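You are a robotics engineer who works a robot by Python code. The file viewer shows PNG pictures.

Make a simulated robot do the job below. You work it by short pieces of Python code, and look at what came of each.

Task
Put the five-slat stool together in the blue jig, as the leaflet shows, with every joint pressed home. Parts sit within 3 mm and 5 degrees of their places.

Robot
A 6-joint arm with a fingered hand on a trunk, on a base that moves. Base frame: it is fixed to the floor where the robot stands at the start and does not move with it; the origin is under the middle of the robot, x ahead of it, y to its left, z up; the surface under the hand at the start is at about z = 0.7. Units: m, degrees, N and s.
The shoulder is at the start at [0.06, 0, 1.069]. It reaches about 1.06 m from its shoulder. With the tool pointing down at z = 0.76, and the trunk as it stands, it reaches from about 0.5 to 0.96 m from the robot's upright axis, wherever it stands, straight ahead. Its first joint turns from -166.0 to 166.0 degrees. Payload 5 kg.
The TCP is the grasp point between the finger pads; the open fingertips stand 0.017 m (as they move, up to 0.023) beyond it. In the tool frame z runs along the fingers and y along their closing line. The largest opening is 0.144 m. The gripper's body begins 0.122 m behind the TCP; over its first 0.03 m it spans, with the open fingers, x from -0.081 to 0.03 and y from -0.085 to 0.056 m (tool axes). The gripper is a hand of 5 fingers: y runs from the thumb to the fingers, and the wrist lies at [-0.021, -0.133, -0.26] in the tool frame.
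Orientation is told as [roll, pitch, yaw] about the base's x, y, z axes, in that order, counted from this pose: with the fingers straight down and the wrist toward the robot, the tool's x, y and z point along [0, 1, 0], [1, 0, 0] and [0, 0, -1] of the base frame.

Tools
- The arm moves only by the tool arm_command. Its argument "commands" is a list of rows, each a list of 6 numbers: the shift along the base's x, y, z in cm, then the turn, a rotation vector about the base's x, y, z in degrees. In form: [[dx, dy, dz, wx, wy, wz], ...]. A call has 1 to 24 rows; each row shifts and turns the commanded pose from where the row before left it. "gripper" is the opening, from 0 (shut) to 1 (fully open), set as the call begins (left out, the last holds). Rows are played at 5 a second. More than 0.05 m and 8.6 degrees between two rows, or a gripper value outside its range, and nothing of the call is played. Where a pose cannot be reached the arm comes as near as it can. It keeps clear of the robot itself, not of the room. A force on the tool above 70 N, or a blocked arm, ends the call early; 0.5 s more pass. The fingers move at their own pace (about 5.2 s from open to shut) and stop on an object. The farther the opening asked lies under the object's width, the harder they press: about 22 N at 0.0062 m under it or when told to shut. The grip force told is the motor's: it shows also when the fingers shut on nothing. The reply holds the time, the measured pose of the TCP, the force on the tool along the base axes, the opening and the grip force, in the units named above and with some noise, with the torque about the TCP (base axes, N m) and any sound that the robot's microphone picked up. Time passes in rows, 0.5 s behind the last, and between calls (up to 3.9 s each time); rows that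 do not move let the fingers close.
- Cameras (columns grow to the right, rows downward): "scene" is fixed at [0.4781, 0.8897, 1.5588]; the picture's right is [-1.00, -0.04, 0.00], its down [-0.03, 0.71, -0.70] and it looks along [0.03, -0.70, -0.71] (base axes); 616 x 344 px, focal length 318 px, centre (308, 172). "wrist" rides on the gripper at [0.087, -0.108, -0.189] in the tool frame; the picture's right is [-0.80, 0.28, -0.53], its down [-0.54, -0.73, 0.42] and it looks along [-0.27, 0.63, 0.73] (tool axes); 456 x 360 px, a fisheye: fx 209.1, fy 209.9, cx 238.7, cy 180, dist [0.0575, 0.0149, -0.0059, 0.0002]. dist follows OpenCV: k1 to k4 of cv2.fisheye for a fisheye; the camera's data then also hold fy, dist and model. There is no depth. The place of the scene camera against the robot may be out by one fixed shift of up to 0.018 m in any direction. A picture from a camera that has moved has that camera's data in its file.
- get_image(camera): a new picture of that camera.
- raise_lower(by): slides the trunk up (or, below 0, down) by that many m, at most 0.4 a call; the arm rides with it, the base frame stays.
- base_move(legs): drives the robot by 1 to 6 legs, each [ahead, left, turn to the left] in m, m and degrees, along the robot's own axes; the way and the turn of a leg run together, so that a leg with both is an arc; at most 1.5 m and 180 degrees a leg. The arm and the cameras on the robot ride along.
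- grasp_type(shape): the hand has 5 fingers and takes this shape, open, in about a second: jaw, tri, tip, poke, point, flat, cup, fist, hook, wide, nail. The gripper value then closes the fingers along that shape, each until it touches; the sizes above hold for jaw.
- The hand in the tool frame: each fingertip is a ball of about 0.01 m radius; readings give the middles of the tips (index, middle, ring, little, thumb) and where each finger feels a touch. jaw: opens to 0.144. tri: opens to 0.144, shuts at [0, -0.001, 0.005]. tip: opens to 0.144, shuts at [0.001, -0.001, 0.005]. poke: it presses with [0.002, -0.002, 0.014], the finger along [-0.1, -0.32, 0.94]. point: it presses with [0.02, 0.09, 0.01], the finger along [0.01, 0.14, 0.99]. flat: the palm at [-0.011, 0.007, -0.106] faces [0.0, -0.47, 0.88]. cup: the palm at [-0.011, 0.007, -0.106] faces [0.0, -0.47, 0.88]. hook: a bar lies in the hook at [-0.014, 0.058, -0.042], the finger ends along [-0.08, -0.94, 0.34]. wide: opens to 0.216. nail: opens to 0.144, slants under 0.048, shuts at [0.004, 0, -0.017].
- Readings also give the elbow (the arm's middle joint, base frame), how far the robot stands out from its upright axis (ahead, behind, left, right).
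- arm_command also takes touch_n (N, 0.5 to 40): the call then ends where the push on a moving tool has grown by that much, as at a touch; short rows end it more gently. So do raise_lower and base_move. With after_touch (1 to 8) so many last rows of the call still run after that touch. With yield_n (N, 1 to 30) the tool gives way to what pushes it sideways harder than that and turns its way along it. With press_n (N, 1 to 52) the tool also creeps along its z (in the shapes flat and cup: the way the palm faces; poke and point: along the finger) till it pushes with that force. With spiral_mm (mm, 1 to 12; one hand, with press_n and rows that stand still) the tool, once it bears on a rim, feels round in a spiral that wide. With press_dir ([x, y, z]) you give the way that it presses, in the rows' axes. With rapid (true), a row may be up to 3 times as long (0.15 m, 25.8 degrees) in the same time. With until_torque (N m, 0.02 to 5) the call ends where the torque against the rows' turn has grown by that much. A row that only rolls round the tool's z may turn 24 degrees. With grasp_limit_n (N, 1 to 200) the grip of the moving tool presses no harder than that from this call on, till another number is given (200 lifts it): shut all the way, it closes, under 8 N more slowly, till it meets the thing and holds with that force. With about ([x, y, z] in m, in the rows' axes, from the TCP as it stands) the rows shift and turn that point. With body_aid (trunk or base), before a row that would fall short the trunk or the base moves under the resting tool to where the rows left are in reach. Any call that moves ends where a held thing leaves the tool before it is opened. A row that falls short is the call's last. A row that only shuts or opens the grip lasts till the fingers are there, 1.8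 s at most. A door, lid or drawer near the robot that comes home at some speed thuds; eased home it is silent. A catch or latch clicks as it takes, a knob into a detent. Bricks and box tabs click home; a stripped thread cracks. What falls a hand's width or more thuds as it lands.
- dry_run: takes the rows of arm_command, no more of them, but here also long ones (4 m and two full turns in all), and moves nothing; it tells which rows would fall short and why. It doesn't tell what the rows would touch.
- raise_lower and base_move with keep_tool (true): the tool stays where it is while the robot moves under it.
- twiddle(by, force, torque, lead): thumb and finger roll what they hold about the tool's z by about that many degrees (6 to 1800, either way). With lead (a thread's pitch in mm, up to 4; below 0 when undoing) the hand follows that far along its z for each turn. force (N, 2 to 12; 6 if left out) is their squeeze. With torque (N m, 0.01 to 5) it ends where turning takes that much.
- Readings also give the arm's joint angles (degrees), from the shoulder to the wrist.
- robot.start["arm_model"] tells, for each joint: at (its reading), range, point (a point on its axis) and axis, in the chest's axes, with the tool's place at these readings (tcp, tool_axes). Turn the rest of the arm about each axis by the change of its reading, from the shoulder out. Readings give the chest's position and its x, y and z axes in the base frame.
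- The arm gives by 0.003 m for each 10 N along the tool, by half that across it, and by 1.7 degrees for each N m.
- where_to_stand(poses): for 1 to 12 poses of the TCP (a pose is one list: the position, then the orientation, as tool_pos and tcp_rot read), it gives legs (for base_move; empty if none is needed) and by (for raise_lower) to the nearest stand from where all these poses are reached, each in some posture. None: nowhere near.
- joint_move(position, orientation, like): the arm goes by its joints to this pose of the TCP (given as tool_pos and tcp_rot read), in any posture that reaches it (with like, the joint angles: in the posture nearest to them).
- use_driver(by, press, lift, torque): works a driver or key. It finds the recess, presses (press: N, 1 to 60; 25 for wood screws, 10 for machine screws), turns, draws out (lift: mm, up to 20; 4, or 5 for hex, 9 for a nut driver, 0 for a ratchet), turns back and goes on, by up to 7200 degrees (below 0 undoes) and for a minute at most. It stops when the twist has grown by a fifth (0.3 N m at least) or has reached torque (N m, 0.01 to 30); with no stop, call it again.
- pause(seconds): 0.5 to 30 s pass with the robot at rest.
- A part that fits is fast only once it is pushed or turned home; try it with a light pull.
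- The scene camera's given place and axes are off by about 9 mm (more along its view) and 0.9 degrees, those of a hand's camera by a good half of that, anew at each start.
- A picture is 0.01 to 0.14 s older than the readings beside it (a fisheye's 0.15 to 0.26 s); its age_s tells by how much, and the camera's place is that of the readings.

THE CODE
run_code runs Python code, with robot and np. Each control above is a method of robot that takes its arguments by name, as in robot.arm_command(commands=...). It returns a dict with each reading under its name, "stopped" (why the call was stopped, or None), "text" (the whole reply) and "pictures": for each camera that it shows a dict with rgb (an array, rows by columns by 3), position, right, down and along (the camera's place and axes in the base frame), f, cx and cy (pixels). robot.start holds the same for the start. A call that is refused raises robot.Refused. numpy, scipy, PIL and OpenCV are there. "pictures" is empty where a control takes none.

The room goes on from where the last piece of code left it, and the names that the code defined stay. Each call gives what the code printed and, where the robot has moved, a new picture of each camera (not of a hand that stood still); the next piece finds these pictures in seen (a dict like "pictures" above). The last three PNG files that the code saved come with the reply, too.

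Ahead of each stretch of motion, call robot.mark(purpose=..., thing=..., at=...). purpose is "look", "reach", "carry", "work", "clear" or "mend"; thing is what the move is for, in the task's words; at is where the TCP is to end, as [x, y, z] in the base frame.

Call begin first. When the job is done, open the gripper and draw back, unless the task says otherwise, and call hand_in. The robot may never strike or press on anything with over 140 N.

Request:
begin()

```text
The code runs in /workdir/runs/start0.
clock: 0.0
tool_pos: [0.3081, 0.3954, 1.015]
tcp_rot: [-0.1, 0.0, 0.0]
contact_force: [-0.5, -0.8, 0.0]
torque: [0.01, 0.0, 0.01]
opening: 0.1436
finger_force: 0.0
shape: jaw
fingertips: [[0.0092, 0.081, 0.0048], [-0.0163, 0.0825, 0.0055], [-0.0399, 0.0834, 0.0003], [-0.0613, 0.0802, -0.0257], [0.0, -0.0828, 0.003]]
joint angles: [-72.8, -5.6, 0.0, 122.1, -61.1, 69.2, 74.8]
elbow: [0.0599, 0.0068, 1.4251]
trunk travel left (down, up): [-0.478, 0.112]
robot x, y, heading: [-0.0011, -0.0005, 0.1]
stands out: [0.416, 0.319, 0.5, 0.319]
chest position: [0.0009, 0.0019, 1.0685]
chest axes: [[1.0, 0.0, 0.0], [0.0, 1.0, -0.0013], [0.0, 0.0013, 1.0]]
at 0 s; pictures: scene, wrist
```

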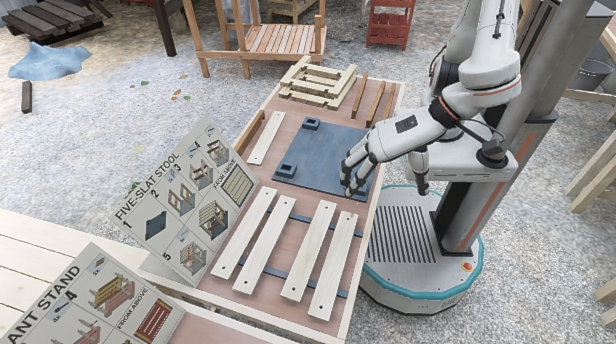

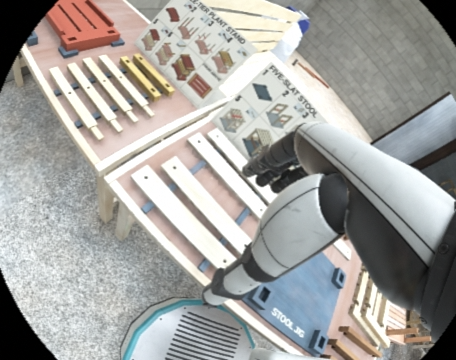

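```python
from PIL import Image
import cv2, json
s=robot.start
print({k:v for k,v in s.items() if k not in('pictures',)})
for c,p in s['pictures'].items():
    print(c,{k:(v if k!='rgb' else v.shape) for k,v in p.items()})
def crop(rgb,box,k,name):
    im=Image.fromarray(rgb).crop(box); im=im.resize((im.width*k,im.height*k),Image.LANCZOS); im.save(name)
sc=s['pictures']['scene']['rgb']
crop(sc,(100,105,270,295),6,'a.png')
crop(sc,(220,45,420,215),6,'b.png')
crop(s['pictures']['wrist']['rgb'],(0,0,456,360),3,'c.png')
```

```text
{'stopped': None, 'text': 'clock: 0.0\ntool_pos: [0.3081, 0.3954, 1.015]\ntcp_rot: [-0.1, 0.0, 0.0]\ncontact_force: [-0.5, -0.8, 0.0]\ntorque: [0.01, 0.0, 0.01]\nopening: 0.1436\nfinger_force: 0.0\nshape: jaw\nfingertips: [[0.0092, 0.081, 0.0048], [-0.0163, 0.0825, 0.0055], [-0.0399, 0.0834, 0.0003], [-0.0613, 0.0802, -0.0257], [0.0, -0.0828, 0.003]]\njoint angles: [-72.8, -5.6, 0.0, 122.1, -61.1, 69.2, 74.8]\nelbow: [0.0599, 0.0068, 1.4251]\ntrunk travel left (down, up): [-0.478, 0.112]\nrobot x, y, heading: [-0.0011, -0.0005, 0.1]\nstands out: [0.416, 0.319, 0.5, 0.319]\nchest position: [0.0009, 0.0019, 1.0685]\nchest axes: [[1.0, 0.0, 0.0], [0.0, 1.0, -0.0013], [0.0, 0.0013, 1.0]]', 'clock': 0.0, 'tool_pos': [0.3081, 0.3954, 1.015], 'tcp_rot': [-0.1, 0.0, 0.0], 'contact_force': [-0.5, -0.8, 0.0], 'torque': [0.01, 0.0, 0.01], 'opening': 0.1436, 'finger_force': 0.0, 'shape': 'jaw', 'fingertips': [[0.0092, 0.081, 0.0048], [-0.0163, 0.0825, 0.0055], [-0.0399, 0.0834, 0.0003], [-0.0613, 0.0802, -0.0257], [0.0, -0.0828, 0.003]], 'joint angles': [-72.8, -5.6, 0.0, 122.1, -61.1, 69.2, 74.8], 'elbow': [0.0599, 0.0068, 1.4251], 'trunk travel left (down, up)': [-0.478, 0.112], 'robot x, y, heading': [-0.0011, -0.0005, 0.1], 'stands out': [0.416, 0.319, 0.5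, 0.319], 'chest position': [0.0009, 0.0019, 1.0685], 'chest axes': [[1.0, 0.0, 0.0], [0.0, 1.0, -0.0013], [0.0, 0.0013, 1.0]], 'arm_model': {'at': [-72.8, -5.55, 0.0, 122.07, -61.14, 69.22, 74.77], 'range': [[-164.0, 164.0], [-84.0, 118.0], [0.0, 0.0], [2.0, 147.0], [-164.0, 164.0], [-164.0, 164.0], [-172.0, 172.0]], 'point': [[0.06, -0.0011, -0.1714], [0.06, -0.0014, 0.0002], [0.057, -0.0113, 0.1059], [0.0614, 0.0027, 0.3561], [0.1013, 0.1317, 0.3327], [0.1751, 0.3703, 0.2084], [0.2172, 0.3704, 0.1525]], 'axis': [[0.0, 0.0013, -1.0], [-0.9553, 0.2956, 0.0004], [0.0, 0.0, 0.0], [-0.9553, 0.2956, 0.0004], [0.2645, 0.8554, -0.4454], [-0.3671, 0.2288, -0.9016], [0.6011, 0.0015, -0.7992]], 'slides': [False, False, False, False, False, False, False], 'tcp': [0.3082, 0.392, -0.0519], 'tool_axes': [[-0.0003, 1.0, 0.0016], [1.0, 0.0003, -0.0009], [-0.0009, 0.0016, -1.0]]}}
scene {'position': array([0.4781, 0.8897, 1.5588]), 'right': array([-0.9994, -0.0357,  0.    ]), 'down': array([-0.0254,  0.7107, -0.7031]), 'along': array([ 0.0251, -0.7026, -0.7111]), 'f': 318.4, 'cx': 308.0, 'cy': 172.0, 'age_s': 0.027, 'rgb': (344, 616, 3)}
wrist {'position': array([0.2012, 0.4809, 1.2056]), 'right': array([ 0.2841, -0.7957,  0.5349]), 'down': array([-0.7249, -0.5434, -0.4234]), 'along': array([ 0.6275, -0.2674, -0.7312]), 'f': 209.1, 'cx': 238.7, 'cy': 180.0, 'fy': 209.9, 'dist': array([ 0.0575,  0.0149, -0.0059,  0.0002]), 'model': 'fisheye', 'age_s': 0.201, 'rgb': (360, 456, 3)}
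at 0 s; pictures: a.png, b.png, c.png
```

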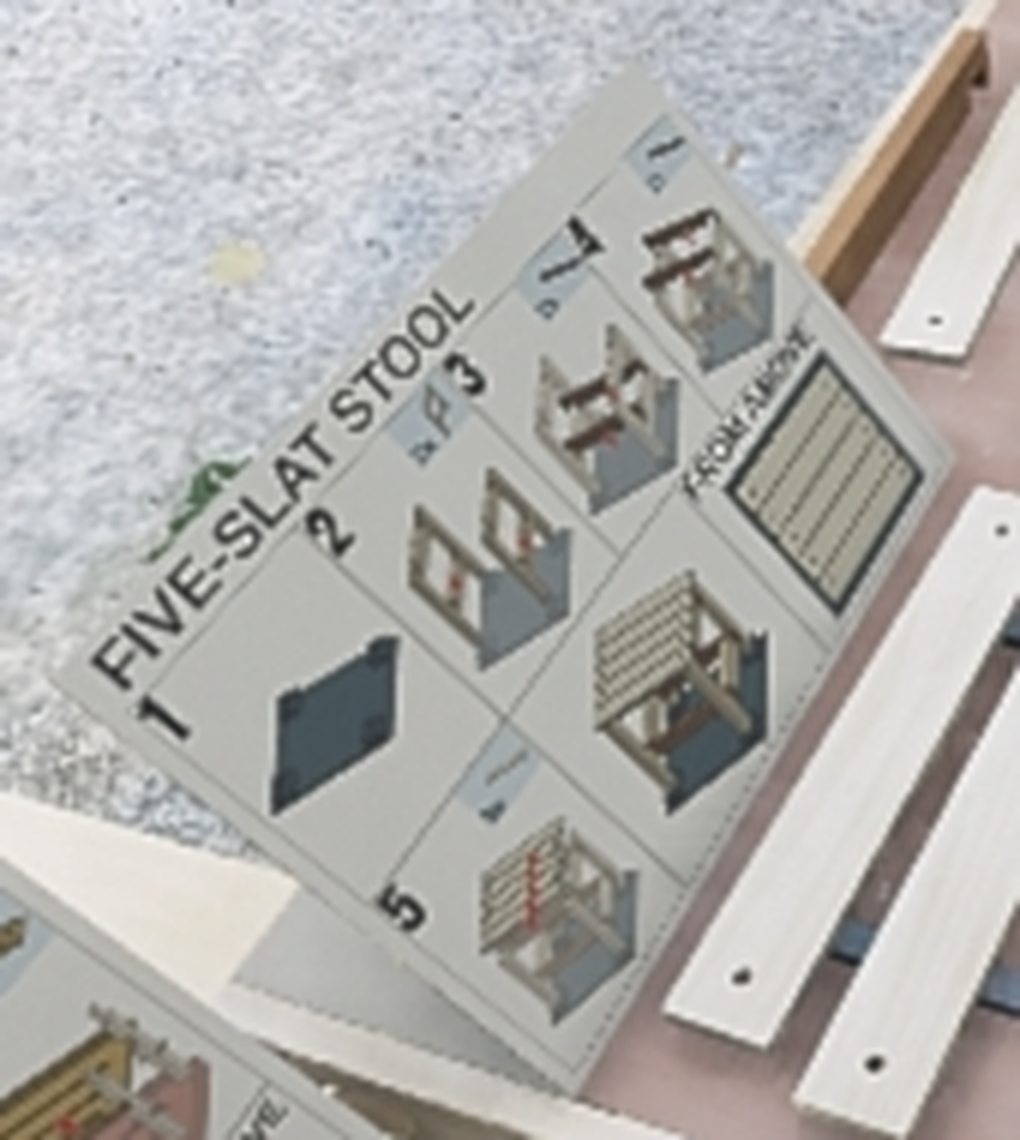

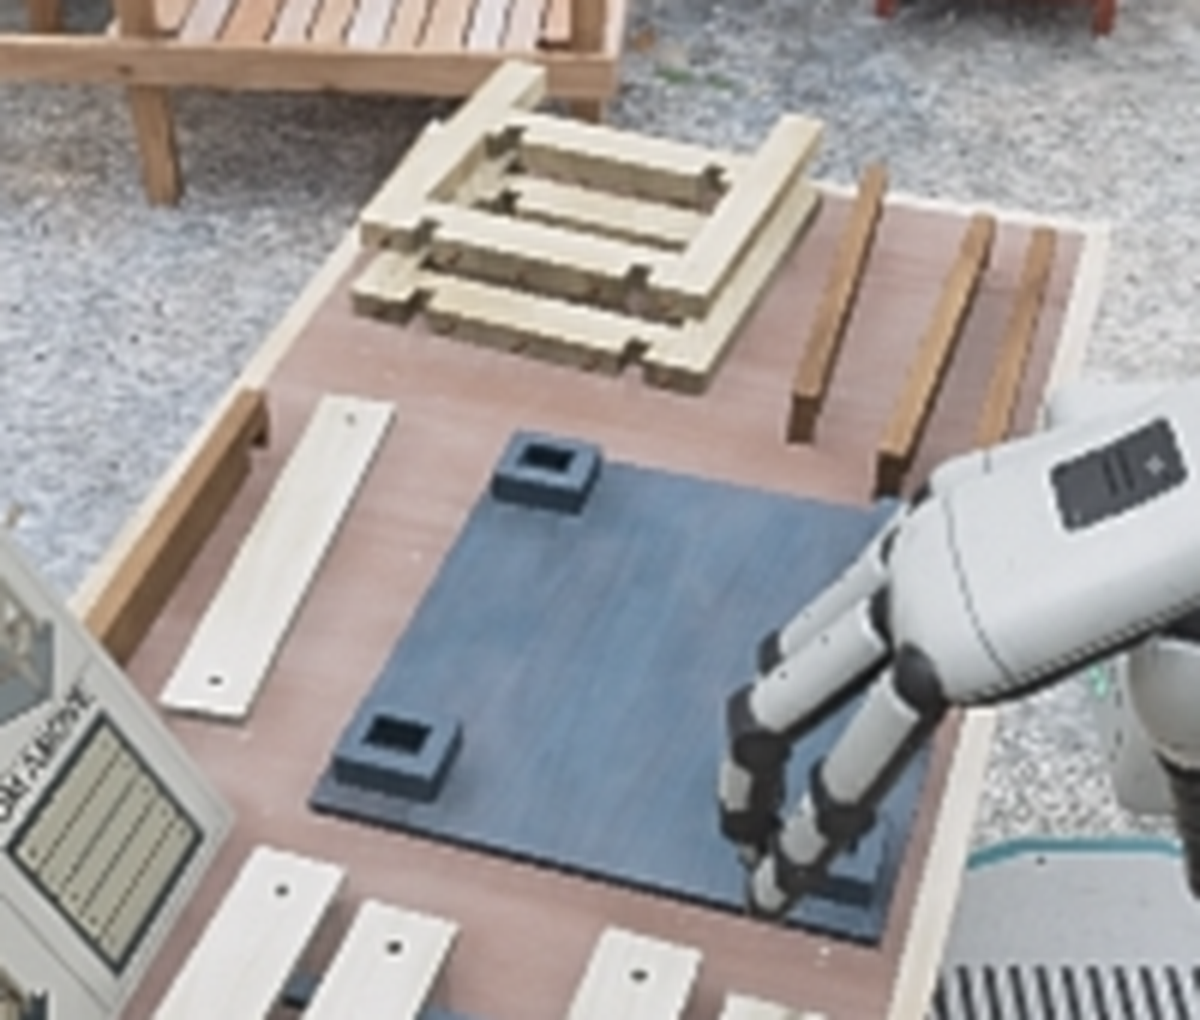

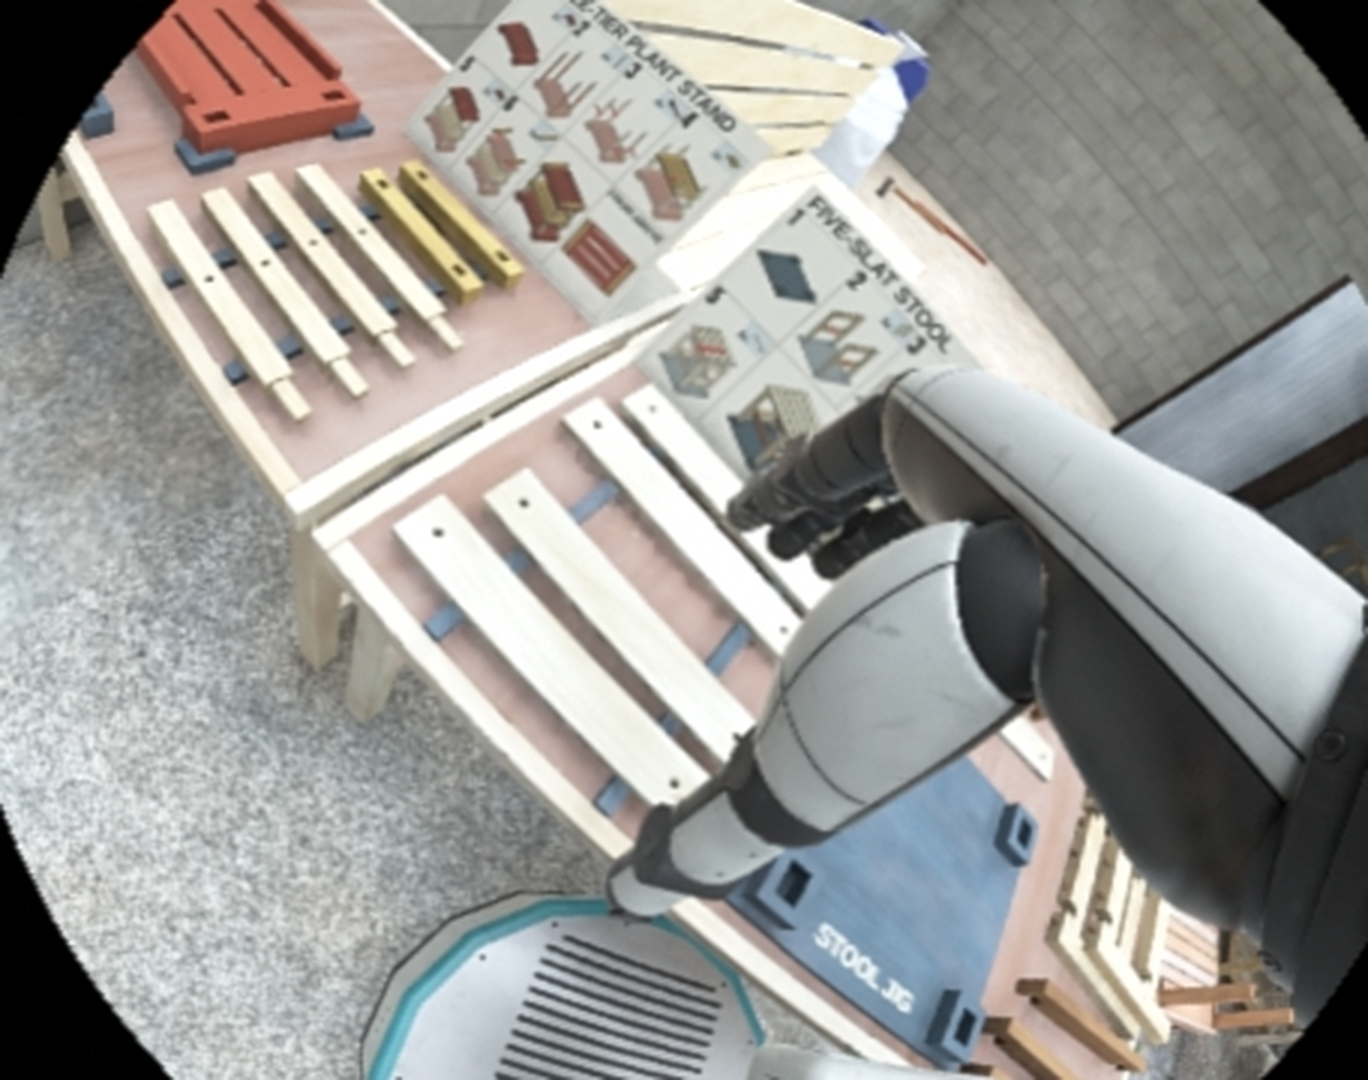

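```python
def grab(cam,n=6):
    ims=[]
    for i in range(n):
        r=robot.get_image(camera=cam); p=r['pictures'][cam]; ims.append(p['rgb'].astype(float))
    p=dict(p); p['rgb']=np.clip(np.mean(ims,0),0,255).astype(np.uint8); p['ims']=ims
    return p
def proj(p,X):
    X=np.asarray(X,float); d=X-p['position']
    x=d@p['right']; y=d@p['down']; z=d@p['along']
    if p.get('model')=='fisheye':
        r=np.hypot(x,y); th=np.arctan2(r,z); k=p['dist']
        td=th*(1+k[0]*th**2+k[1]*th**4+k[2]*th**6+k[3]*th**8)
        sc=td/np.maximum(r,1e-9)
        return np.stack([p['cx']+p['f']*x*sc,p['cy']+p['fy']*y*sc],-1)
    return np.stack([p['cx']+p['f']*x/z,p['cy']+p['f']*y/z],-1)
def ray(p,u,v):
    if p.get('model')=='fisheye':
        a=(u-p['cx'])/p['f']; b=(v-p['cy'])/p['fy']; td=np.hypot(a,b); th=td;k=p['dist']
        for i in range(20):
            th-= (th*(1+k[0]*th**2+k[1]*th**4+k[2]*th**6+k[3]*th**8)-td)/(1+3*k[0]*th**2+5*k[1]*th**4+7*k[2]*th**6+9*k[3]*th**8)
        d=np.array([a/td*np.sin(th),b/td*np.sin(th),np.cos(th)])
    else:
        d=np.array([(u-p['cx'])/p['f'],(v-p['cy'])/p['f'],1.]); d/=np.linalg.norm(d)
    return d[0]*p['right']+d[1]*p['down']+d[2]*p['along']
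def onz(p,u,v,z):
    d=ray(p,u,v); return p['position']+d*(z-p['position'][2])/d[2]
S0=grab('scene',10); W0=grab('wrist',10)
print(robot.get_image(camera='scene').keys(), robot.get_image(camera='scene').get('text'))
print(np.std(S0['ims'],0).mean(), np.std(W0['ims'],0).mean())
src=np.float32([[108.3,218],[206,115],[259,181],[195,288]])
dst=np.float32([[0,0],[1400,0],[1400,900],[0,900]])
H=cv2.getPerspectiveTransform(src,dst)
Image.fromarray(cv2.warpPerspective(S0['rgb'],H,(1400,900),flags=cv2.INTER_LANCZOS4)).save('a.png')
crop(S0['rgb'],(270,48,410,138),10,'b.png')
crop(S0['rgb'],(190,170,400,344),6,'c.png')
```

```text
dict_keys(['stopped', 'text', 'taken', 'pictures']) taken
0.7088465266774171 7.226995720687157
at 0 s; pictures: a.png, b.png, c.png
```

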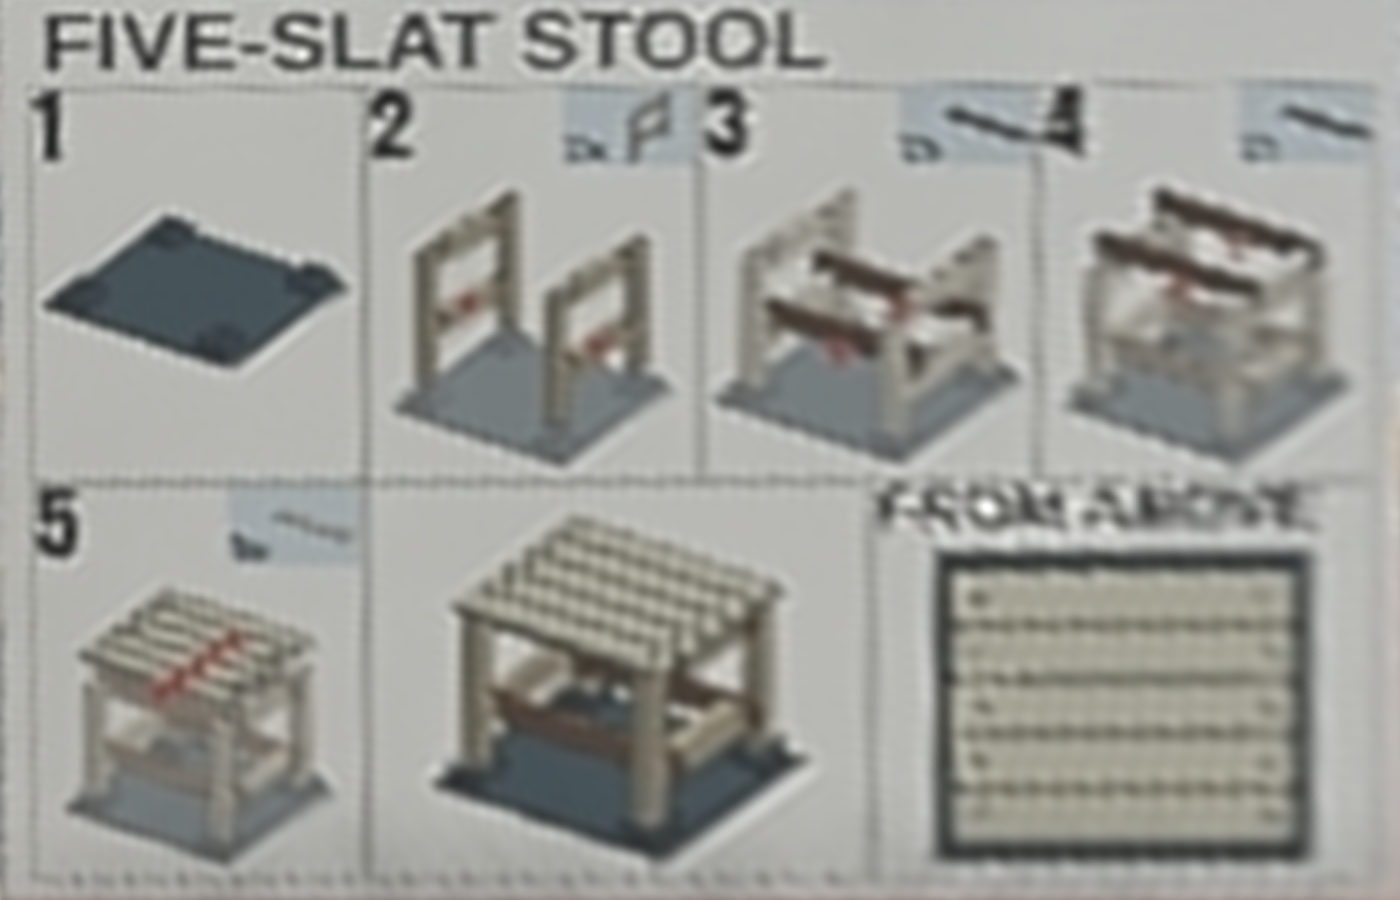

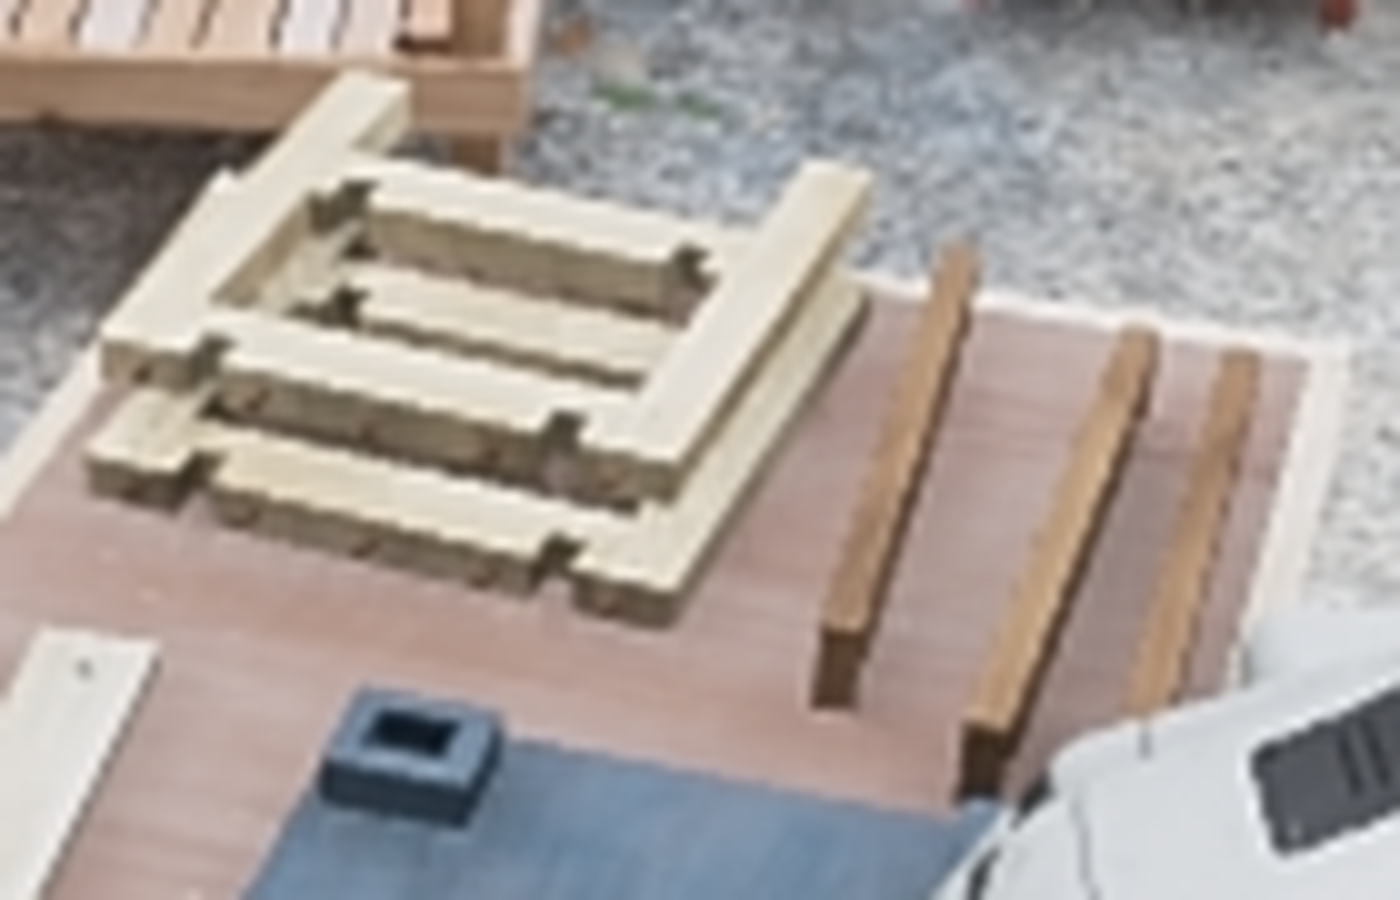

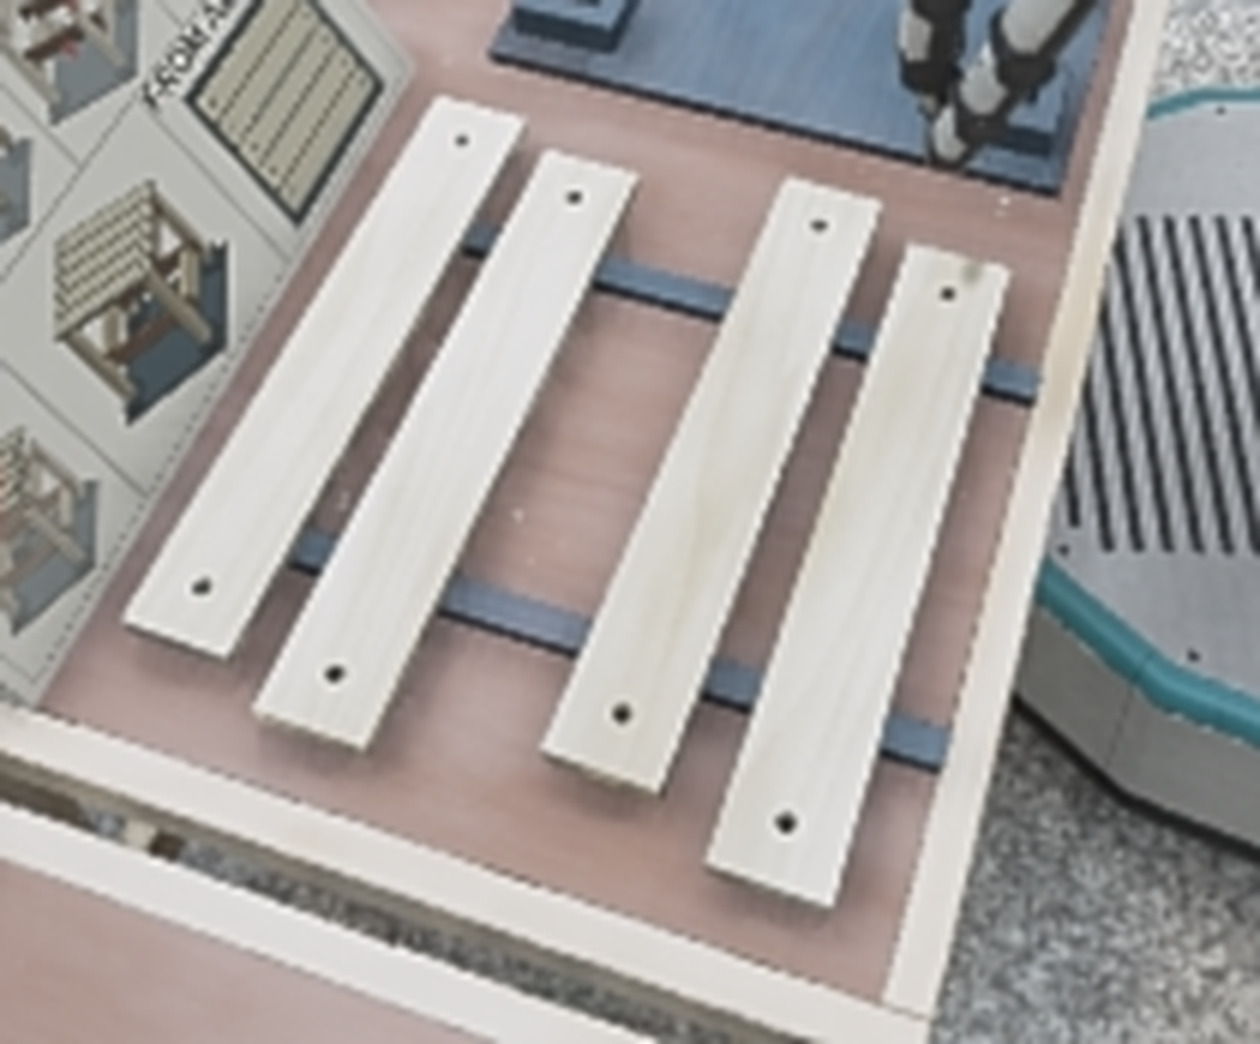

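```python
def ortho(p,z,xr,yr,res,name=None,grid=0.05):
    # picture up = +x, left = +y
    xs=np.arange(xr[1],xr[0],-res); ys=np.arange(yr[1],yr[0],-res)
    Y,X=np.meshgrid(ys,xs); P=np.stack([X,Y,np.full_like(X,z)],-1)
    uv=proj(p,P).astype(np.float32)
    im=cv2.remap(p['rgb'],uv[...,0]-OFF,uv[...,1]-OFF,cv2.INTER_CUBIC)
    if grid:
        for x in np.arange(np.ceil(xr[0]/grid)*grid,xr[1],grid):
            r=int(round((xr[1]-x)/res)); im[r:r+1,::4]=(255,0,0); cv2.putText(im,'%.2f'%x,(0,r-2),0,0.45,(255,0,0),1)
        for y in np.arange(np.ceil(yr[0]/grid)*grid,yr[1],grid):
            c=int(round((yr[1]-y)/res)); im[::4,c:c+1]=(255,0,0); cv2.putText(im,'%.2f'%y,(c+1,12),0,0.45,(255,0,0),1)
    if name: Image.fromarray(im).save(name)
    return im
OFF=0.5
ortho(S0,0.7,(0,1.0),(-0.8,0.8),0.001,'a.png',0.1);
ortho(W0,0.7,(0,1.0),(-0.8,0.8),0.001,'b.png',0.1);
crop(S0['rgb'],(222,100,312,175),14,'c.png')
```

```text
at 0 s; pictures: a.png, b.png, c.png
```

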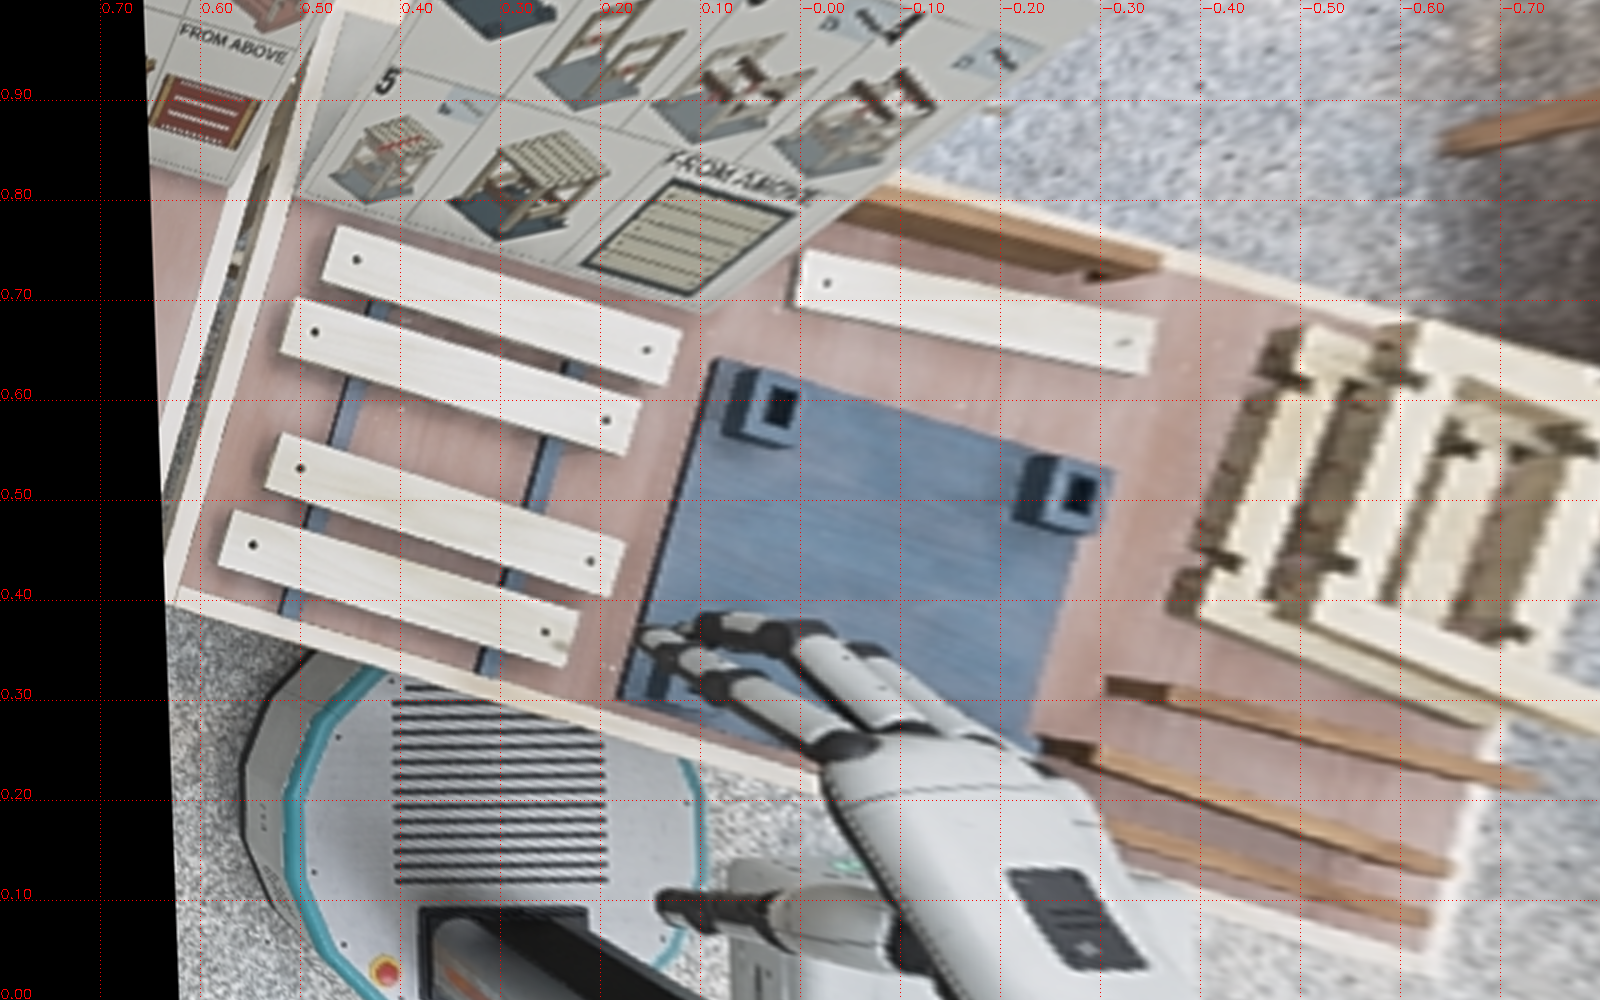

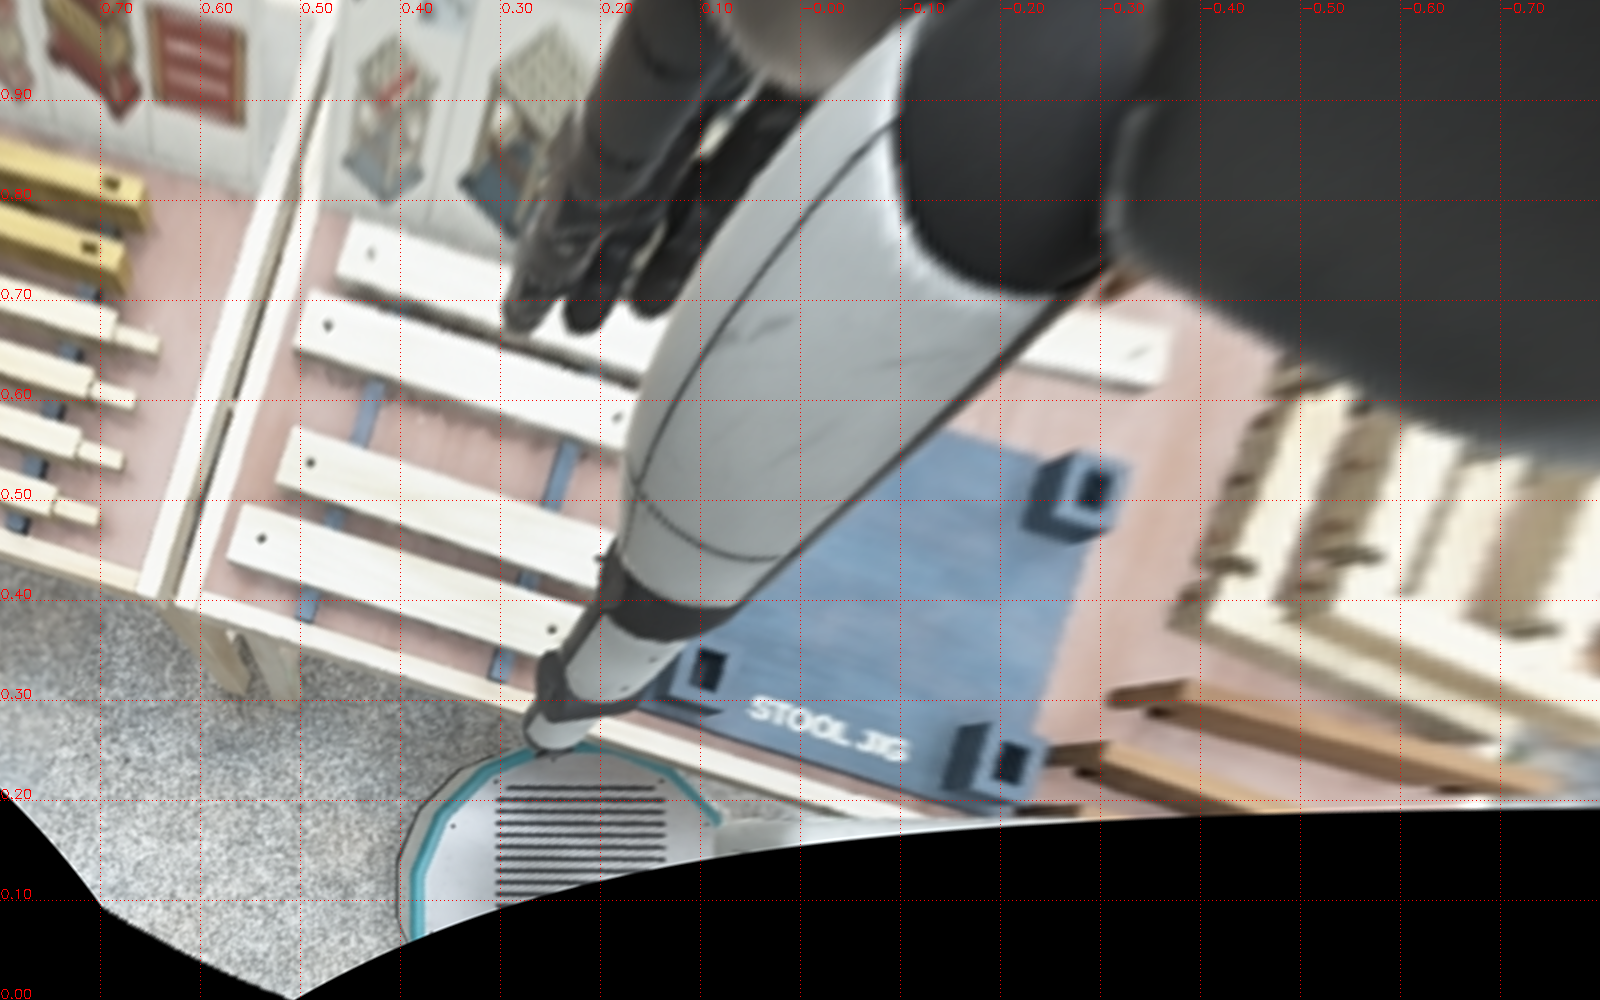

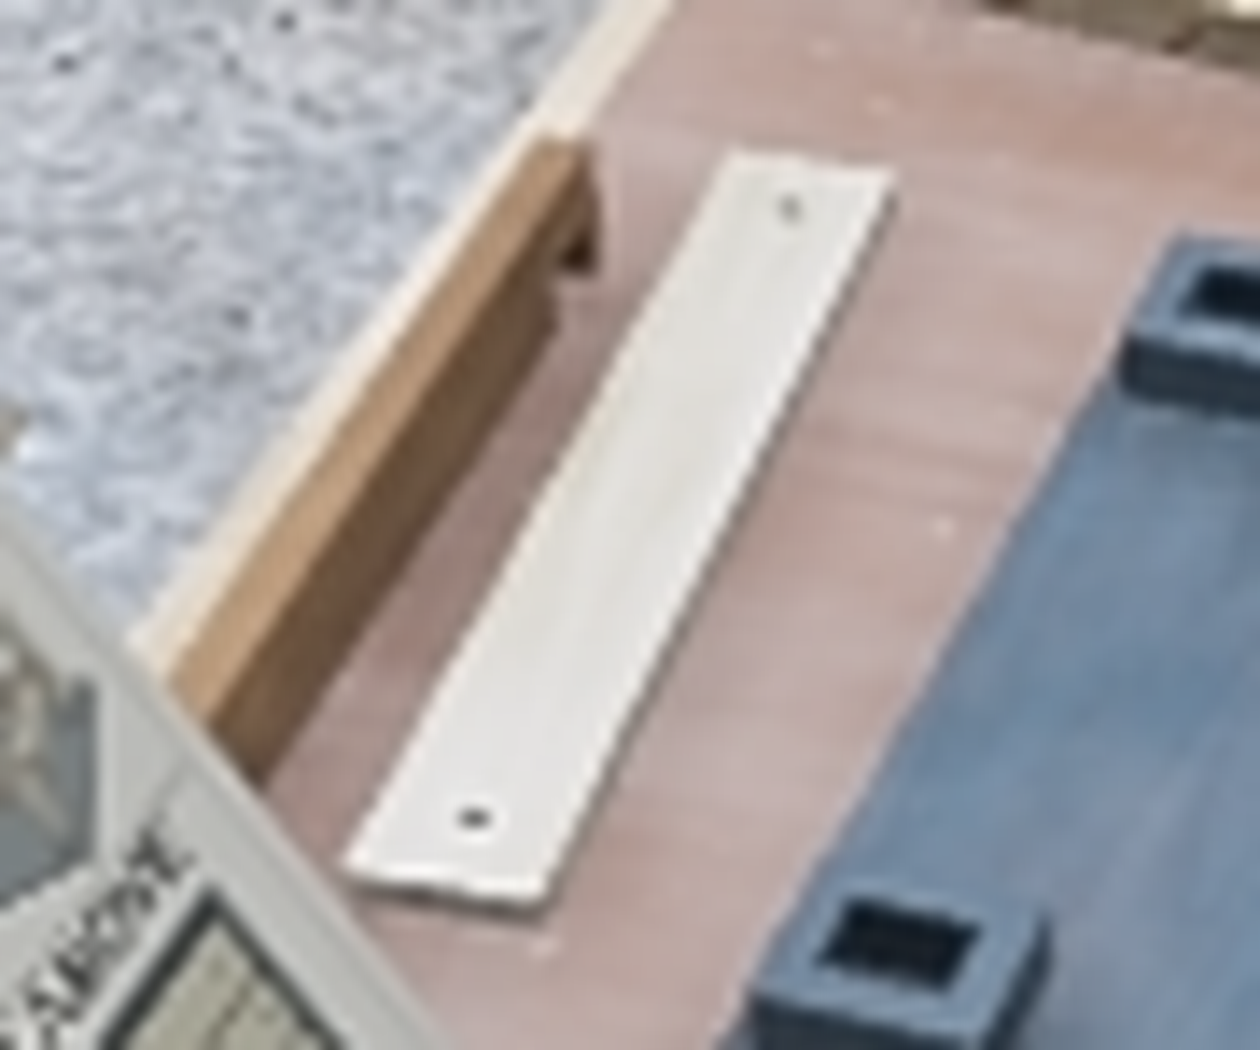

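```python
from scipy.spatial.transform import Rotation as Rot
from scipy.optimize import least_squares
ortho(S0,0.0,(-1.6,0.6),(-1.4,0.8),0.002,'a.png',0.2);
crop(S0['rgb'],(380,0,616,344),4,'b.png')
crop(W0['rgb'],(300,240,456,360),9,'c.png')
R0=np.array([[0,1,0],[1,0,0],[0,0,-1.]]).T
def rpy2R(r): return Rot.from_euler('xyz',r,degrees=True).as_matrix()@R0
def R2rpy(R): return Rot.from_matrix(R@R0.T).as_euler('xyz',degrees=True)
def Rz(a): return Rot.from_euler('z',a,degrees=True).as_matrix()
def Rv(v): return Rot.from_rotvec(v,degrees=True).as_matrix()
for nm,(U,V) in dict(ul=(100,335),ur=(682,465),ule=(345,70),ure=(872,172),ll=(87,455),lr=(678,592),llb=(92,495),lrb=(675,628),lre=(865,280)).items():
    print(nm,[np.round(onz(S0,270+U/10,48+V/10,z),3) for z in (0.7,0.722,0.744)])
print([m for m in dir(robot) if not m.startswith('_')])
```

```text
ul [array([ 0.68 , -0.625,  0.7  ]), array([ 0.675, -0.586,  0.722]), array([ 0.67 , -0.547,  0.744])]
ur [array([ 0.377, -0.508,  0.7  ]), array([ 0.38 , -0.472,  0.722]), array([ 0.382, -0.437,  0.744])]
ule [array([ 0.564, -0.938,  0.7  ]), array([ 0.562, -0.891,  0.722]), array([ 0.56 , -0.844,  0.744])]
ure [array([ 0.26 , -0.821,  0.7  ]), array([ 0.265, -0.777,  0.722]), array([ 0.271, -0.733,  0.744])]
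ll [array([ 0.675, -0.507,  0.7  ]), array([ 0.67 , -0.471,  0.722]), array([ 0.665, -0.435,  0.744])]
lr [array([ 0.382, -0.396,  0.7  ]), array([ 0.385, -0.363,  0.722]), array([ 0.387, -0.33 ,  0.744])]
llb [array([ 0.669, -0.47 ,  0.7  ]), array([ 0.664, -0.436,  0.722]), array([ 0.659, -0.401,  0.744])]
lrb [array([ 0.385, -0.367,  0.7  ]), array([ 0.387, -0.334,  0.722]), array([ 0.39 , -0.302,  0.744])]
lre [array([ 0.273, -0.697,  0.7  ]), array([ 0.278, -0.657,  0.722]), array([ 0.283, -0.616,  0.744])]
['Refused', 'start']
at 0 s; pictures: a.png, b.png, c.png
```

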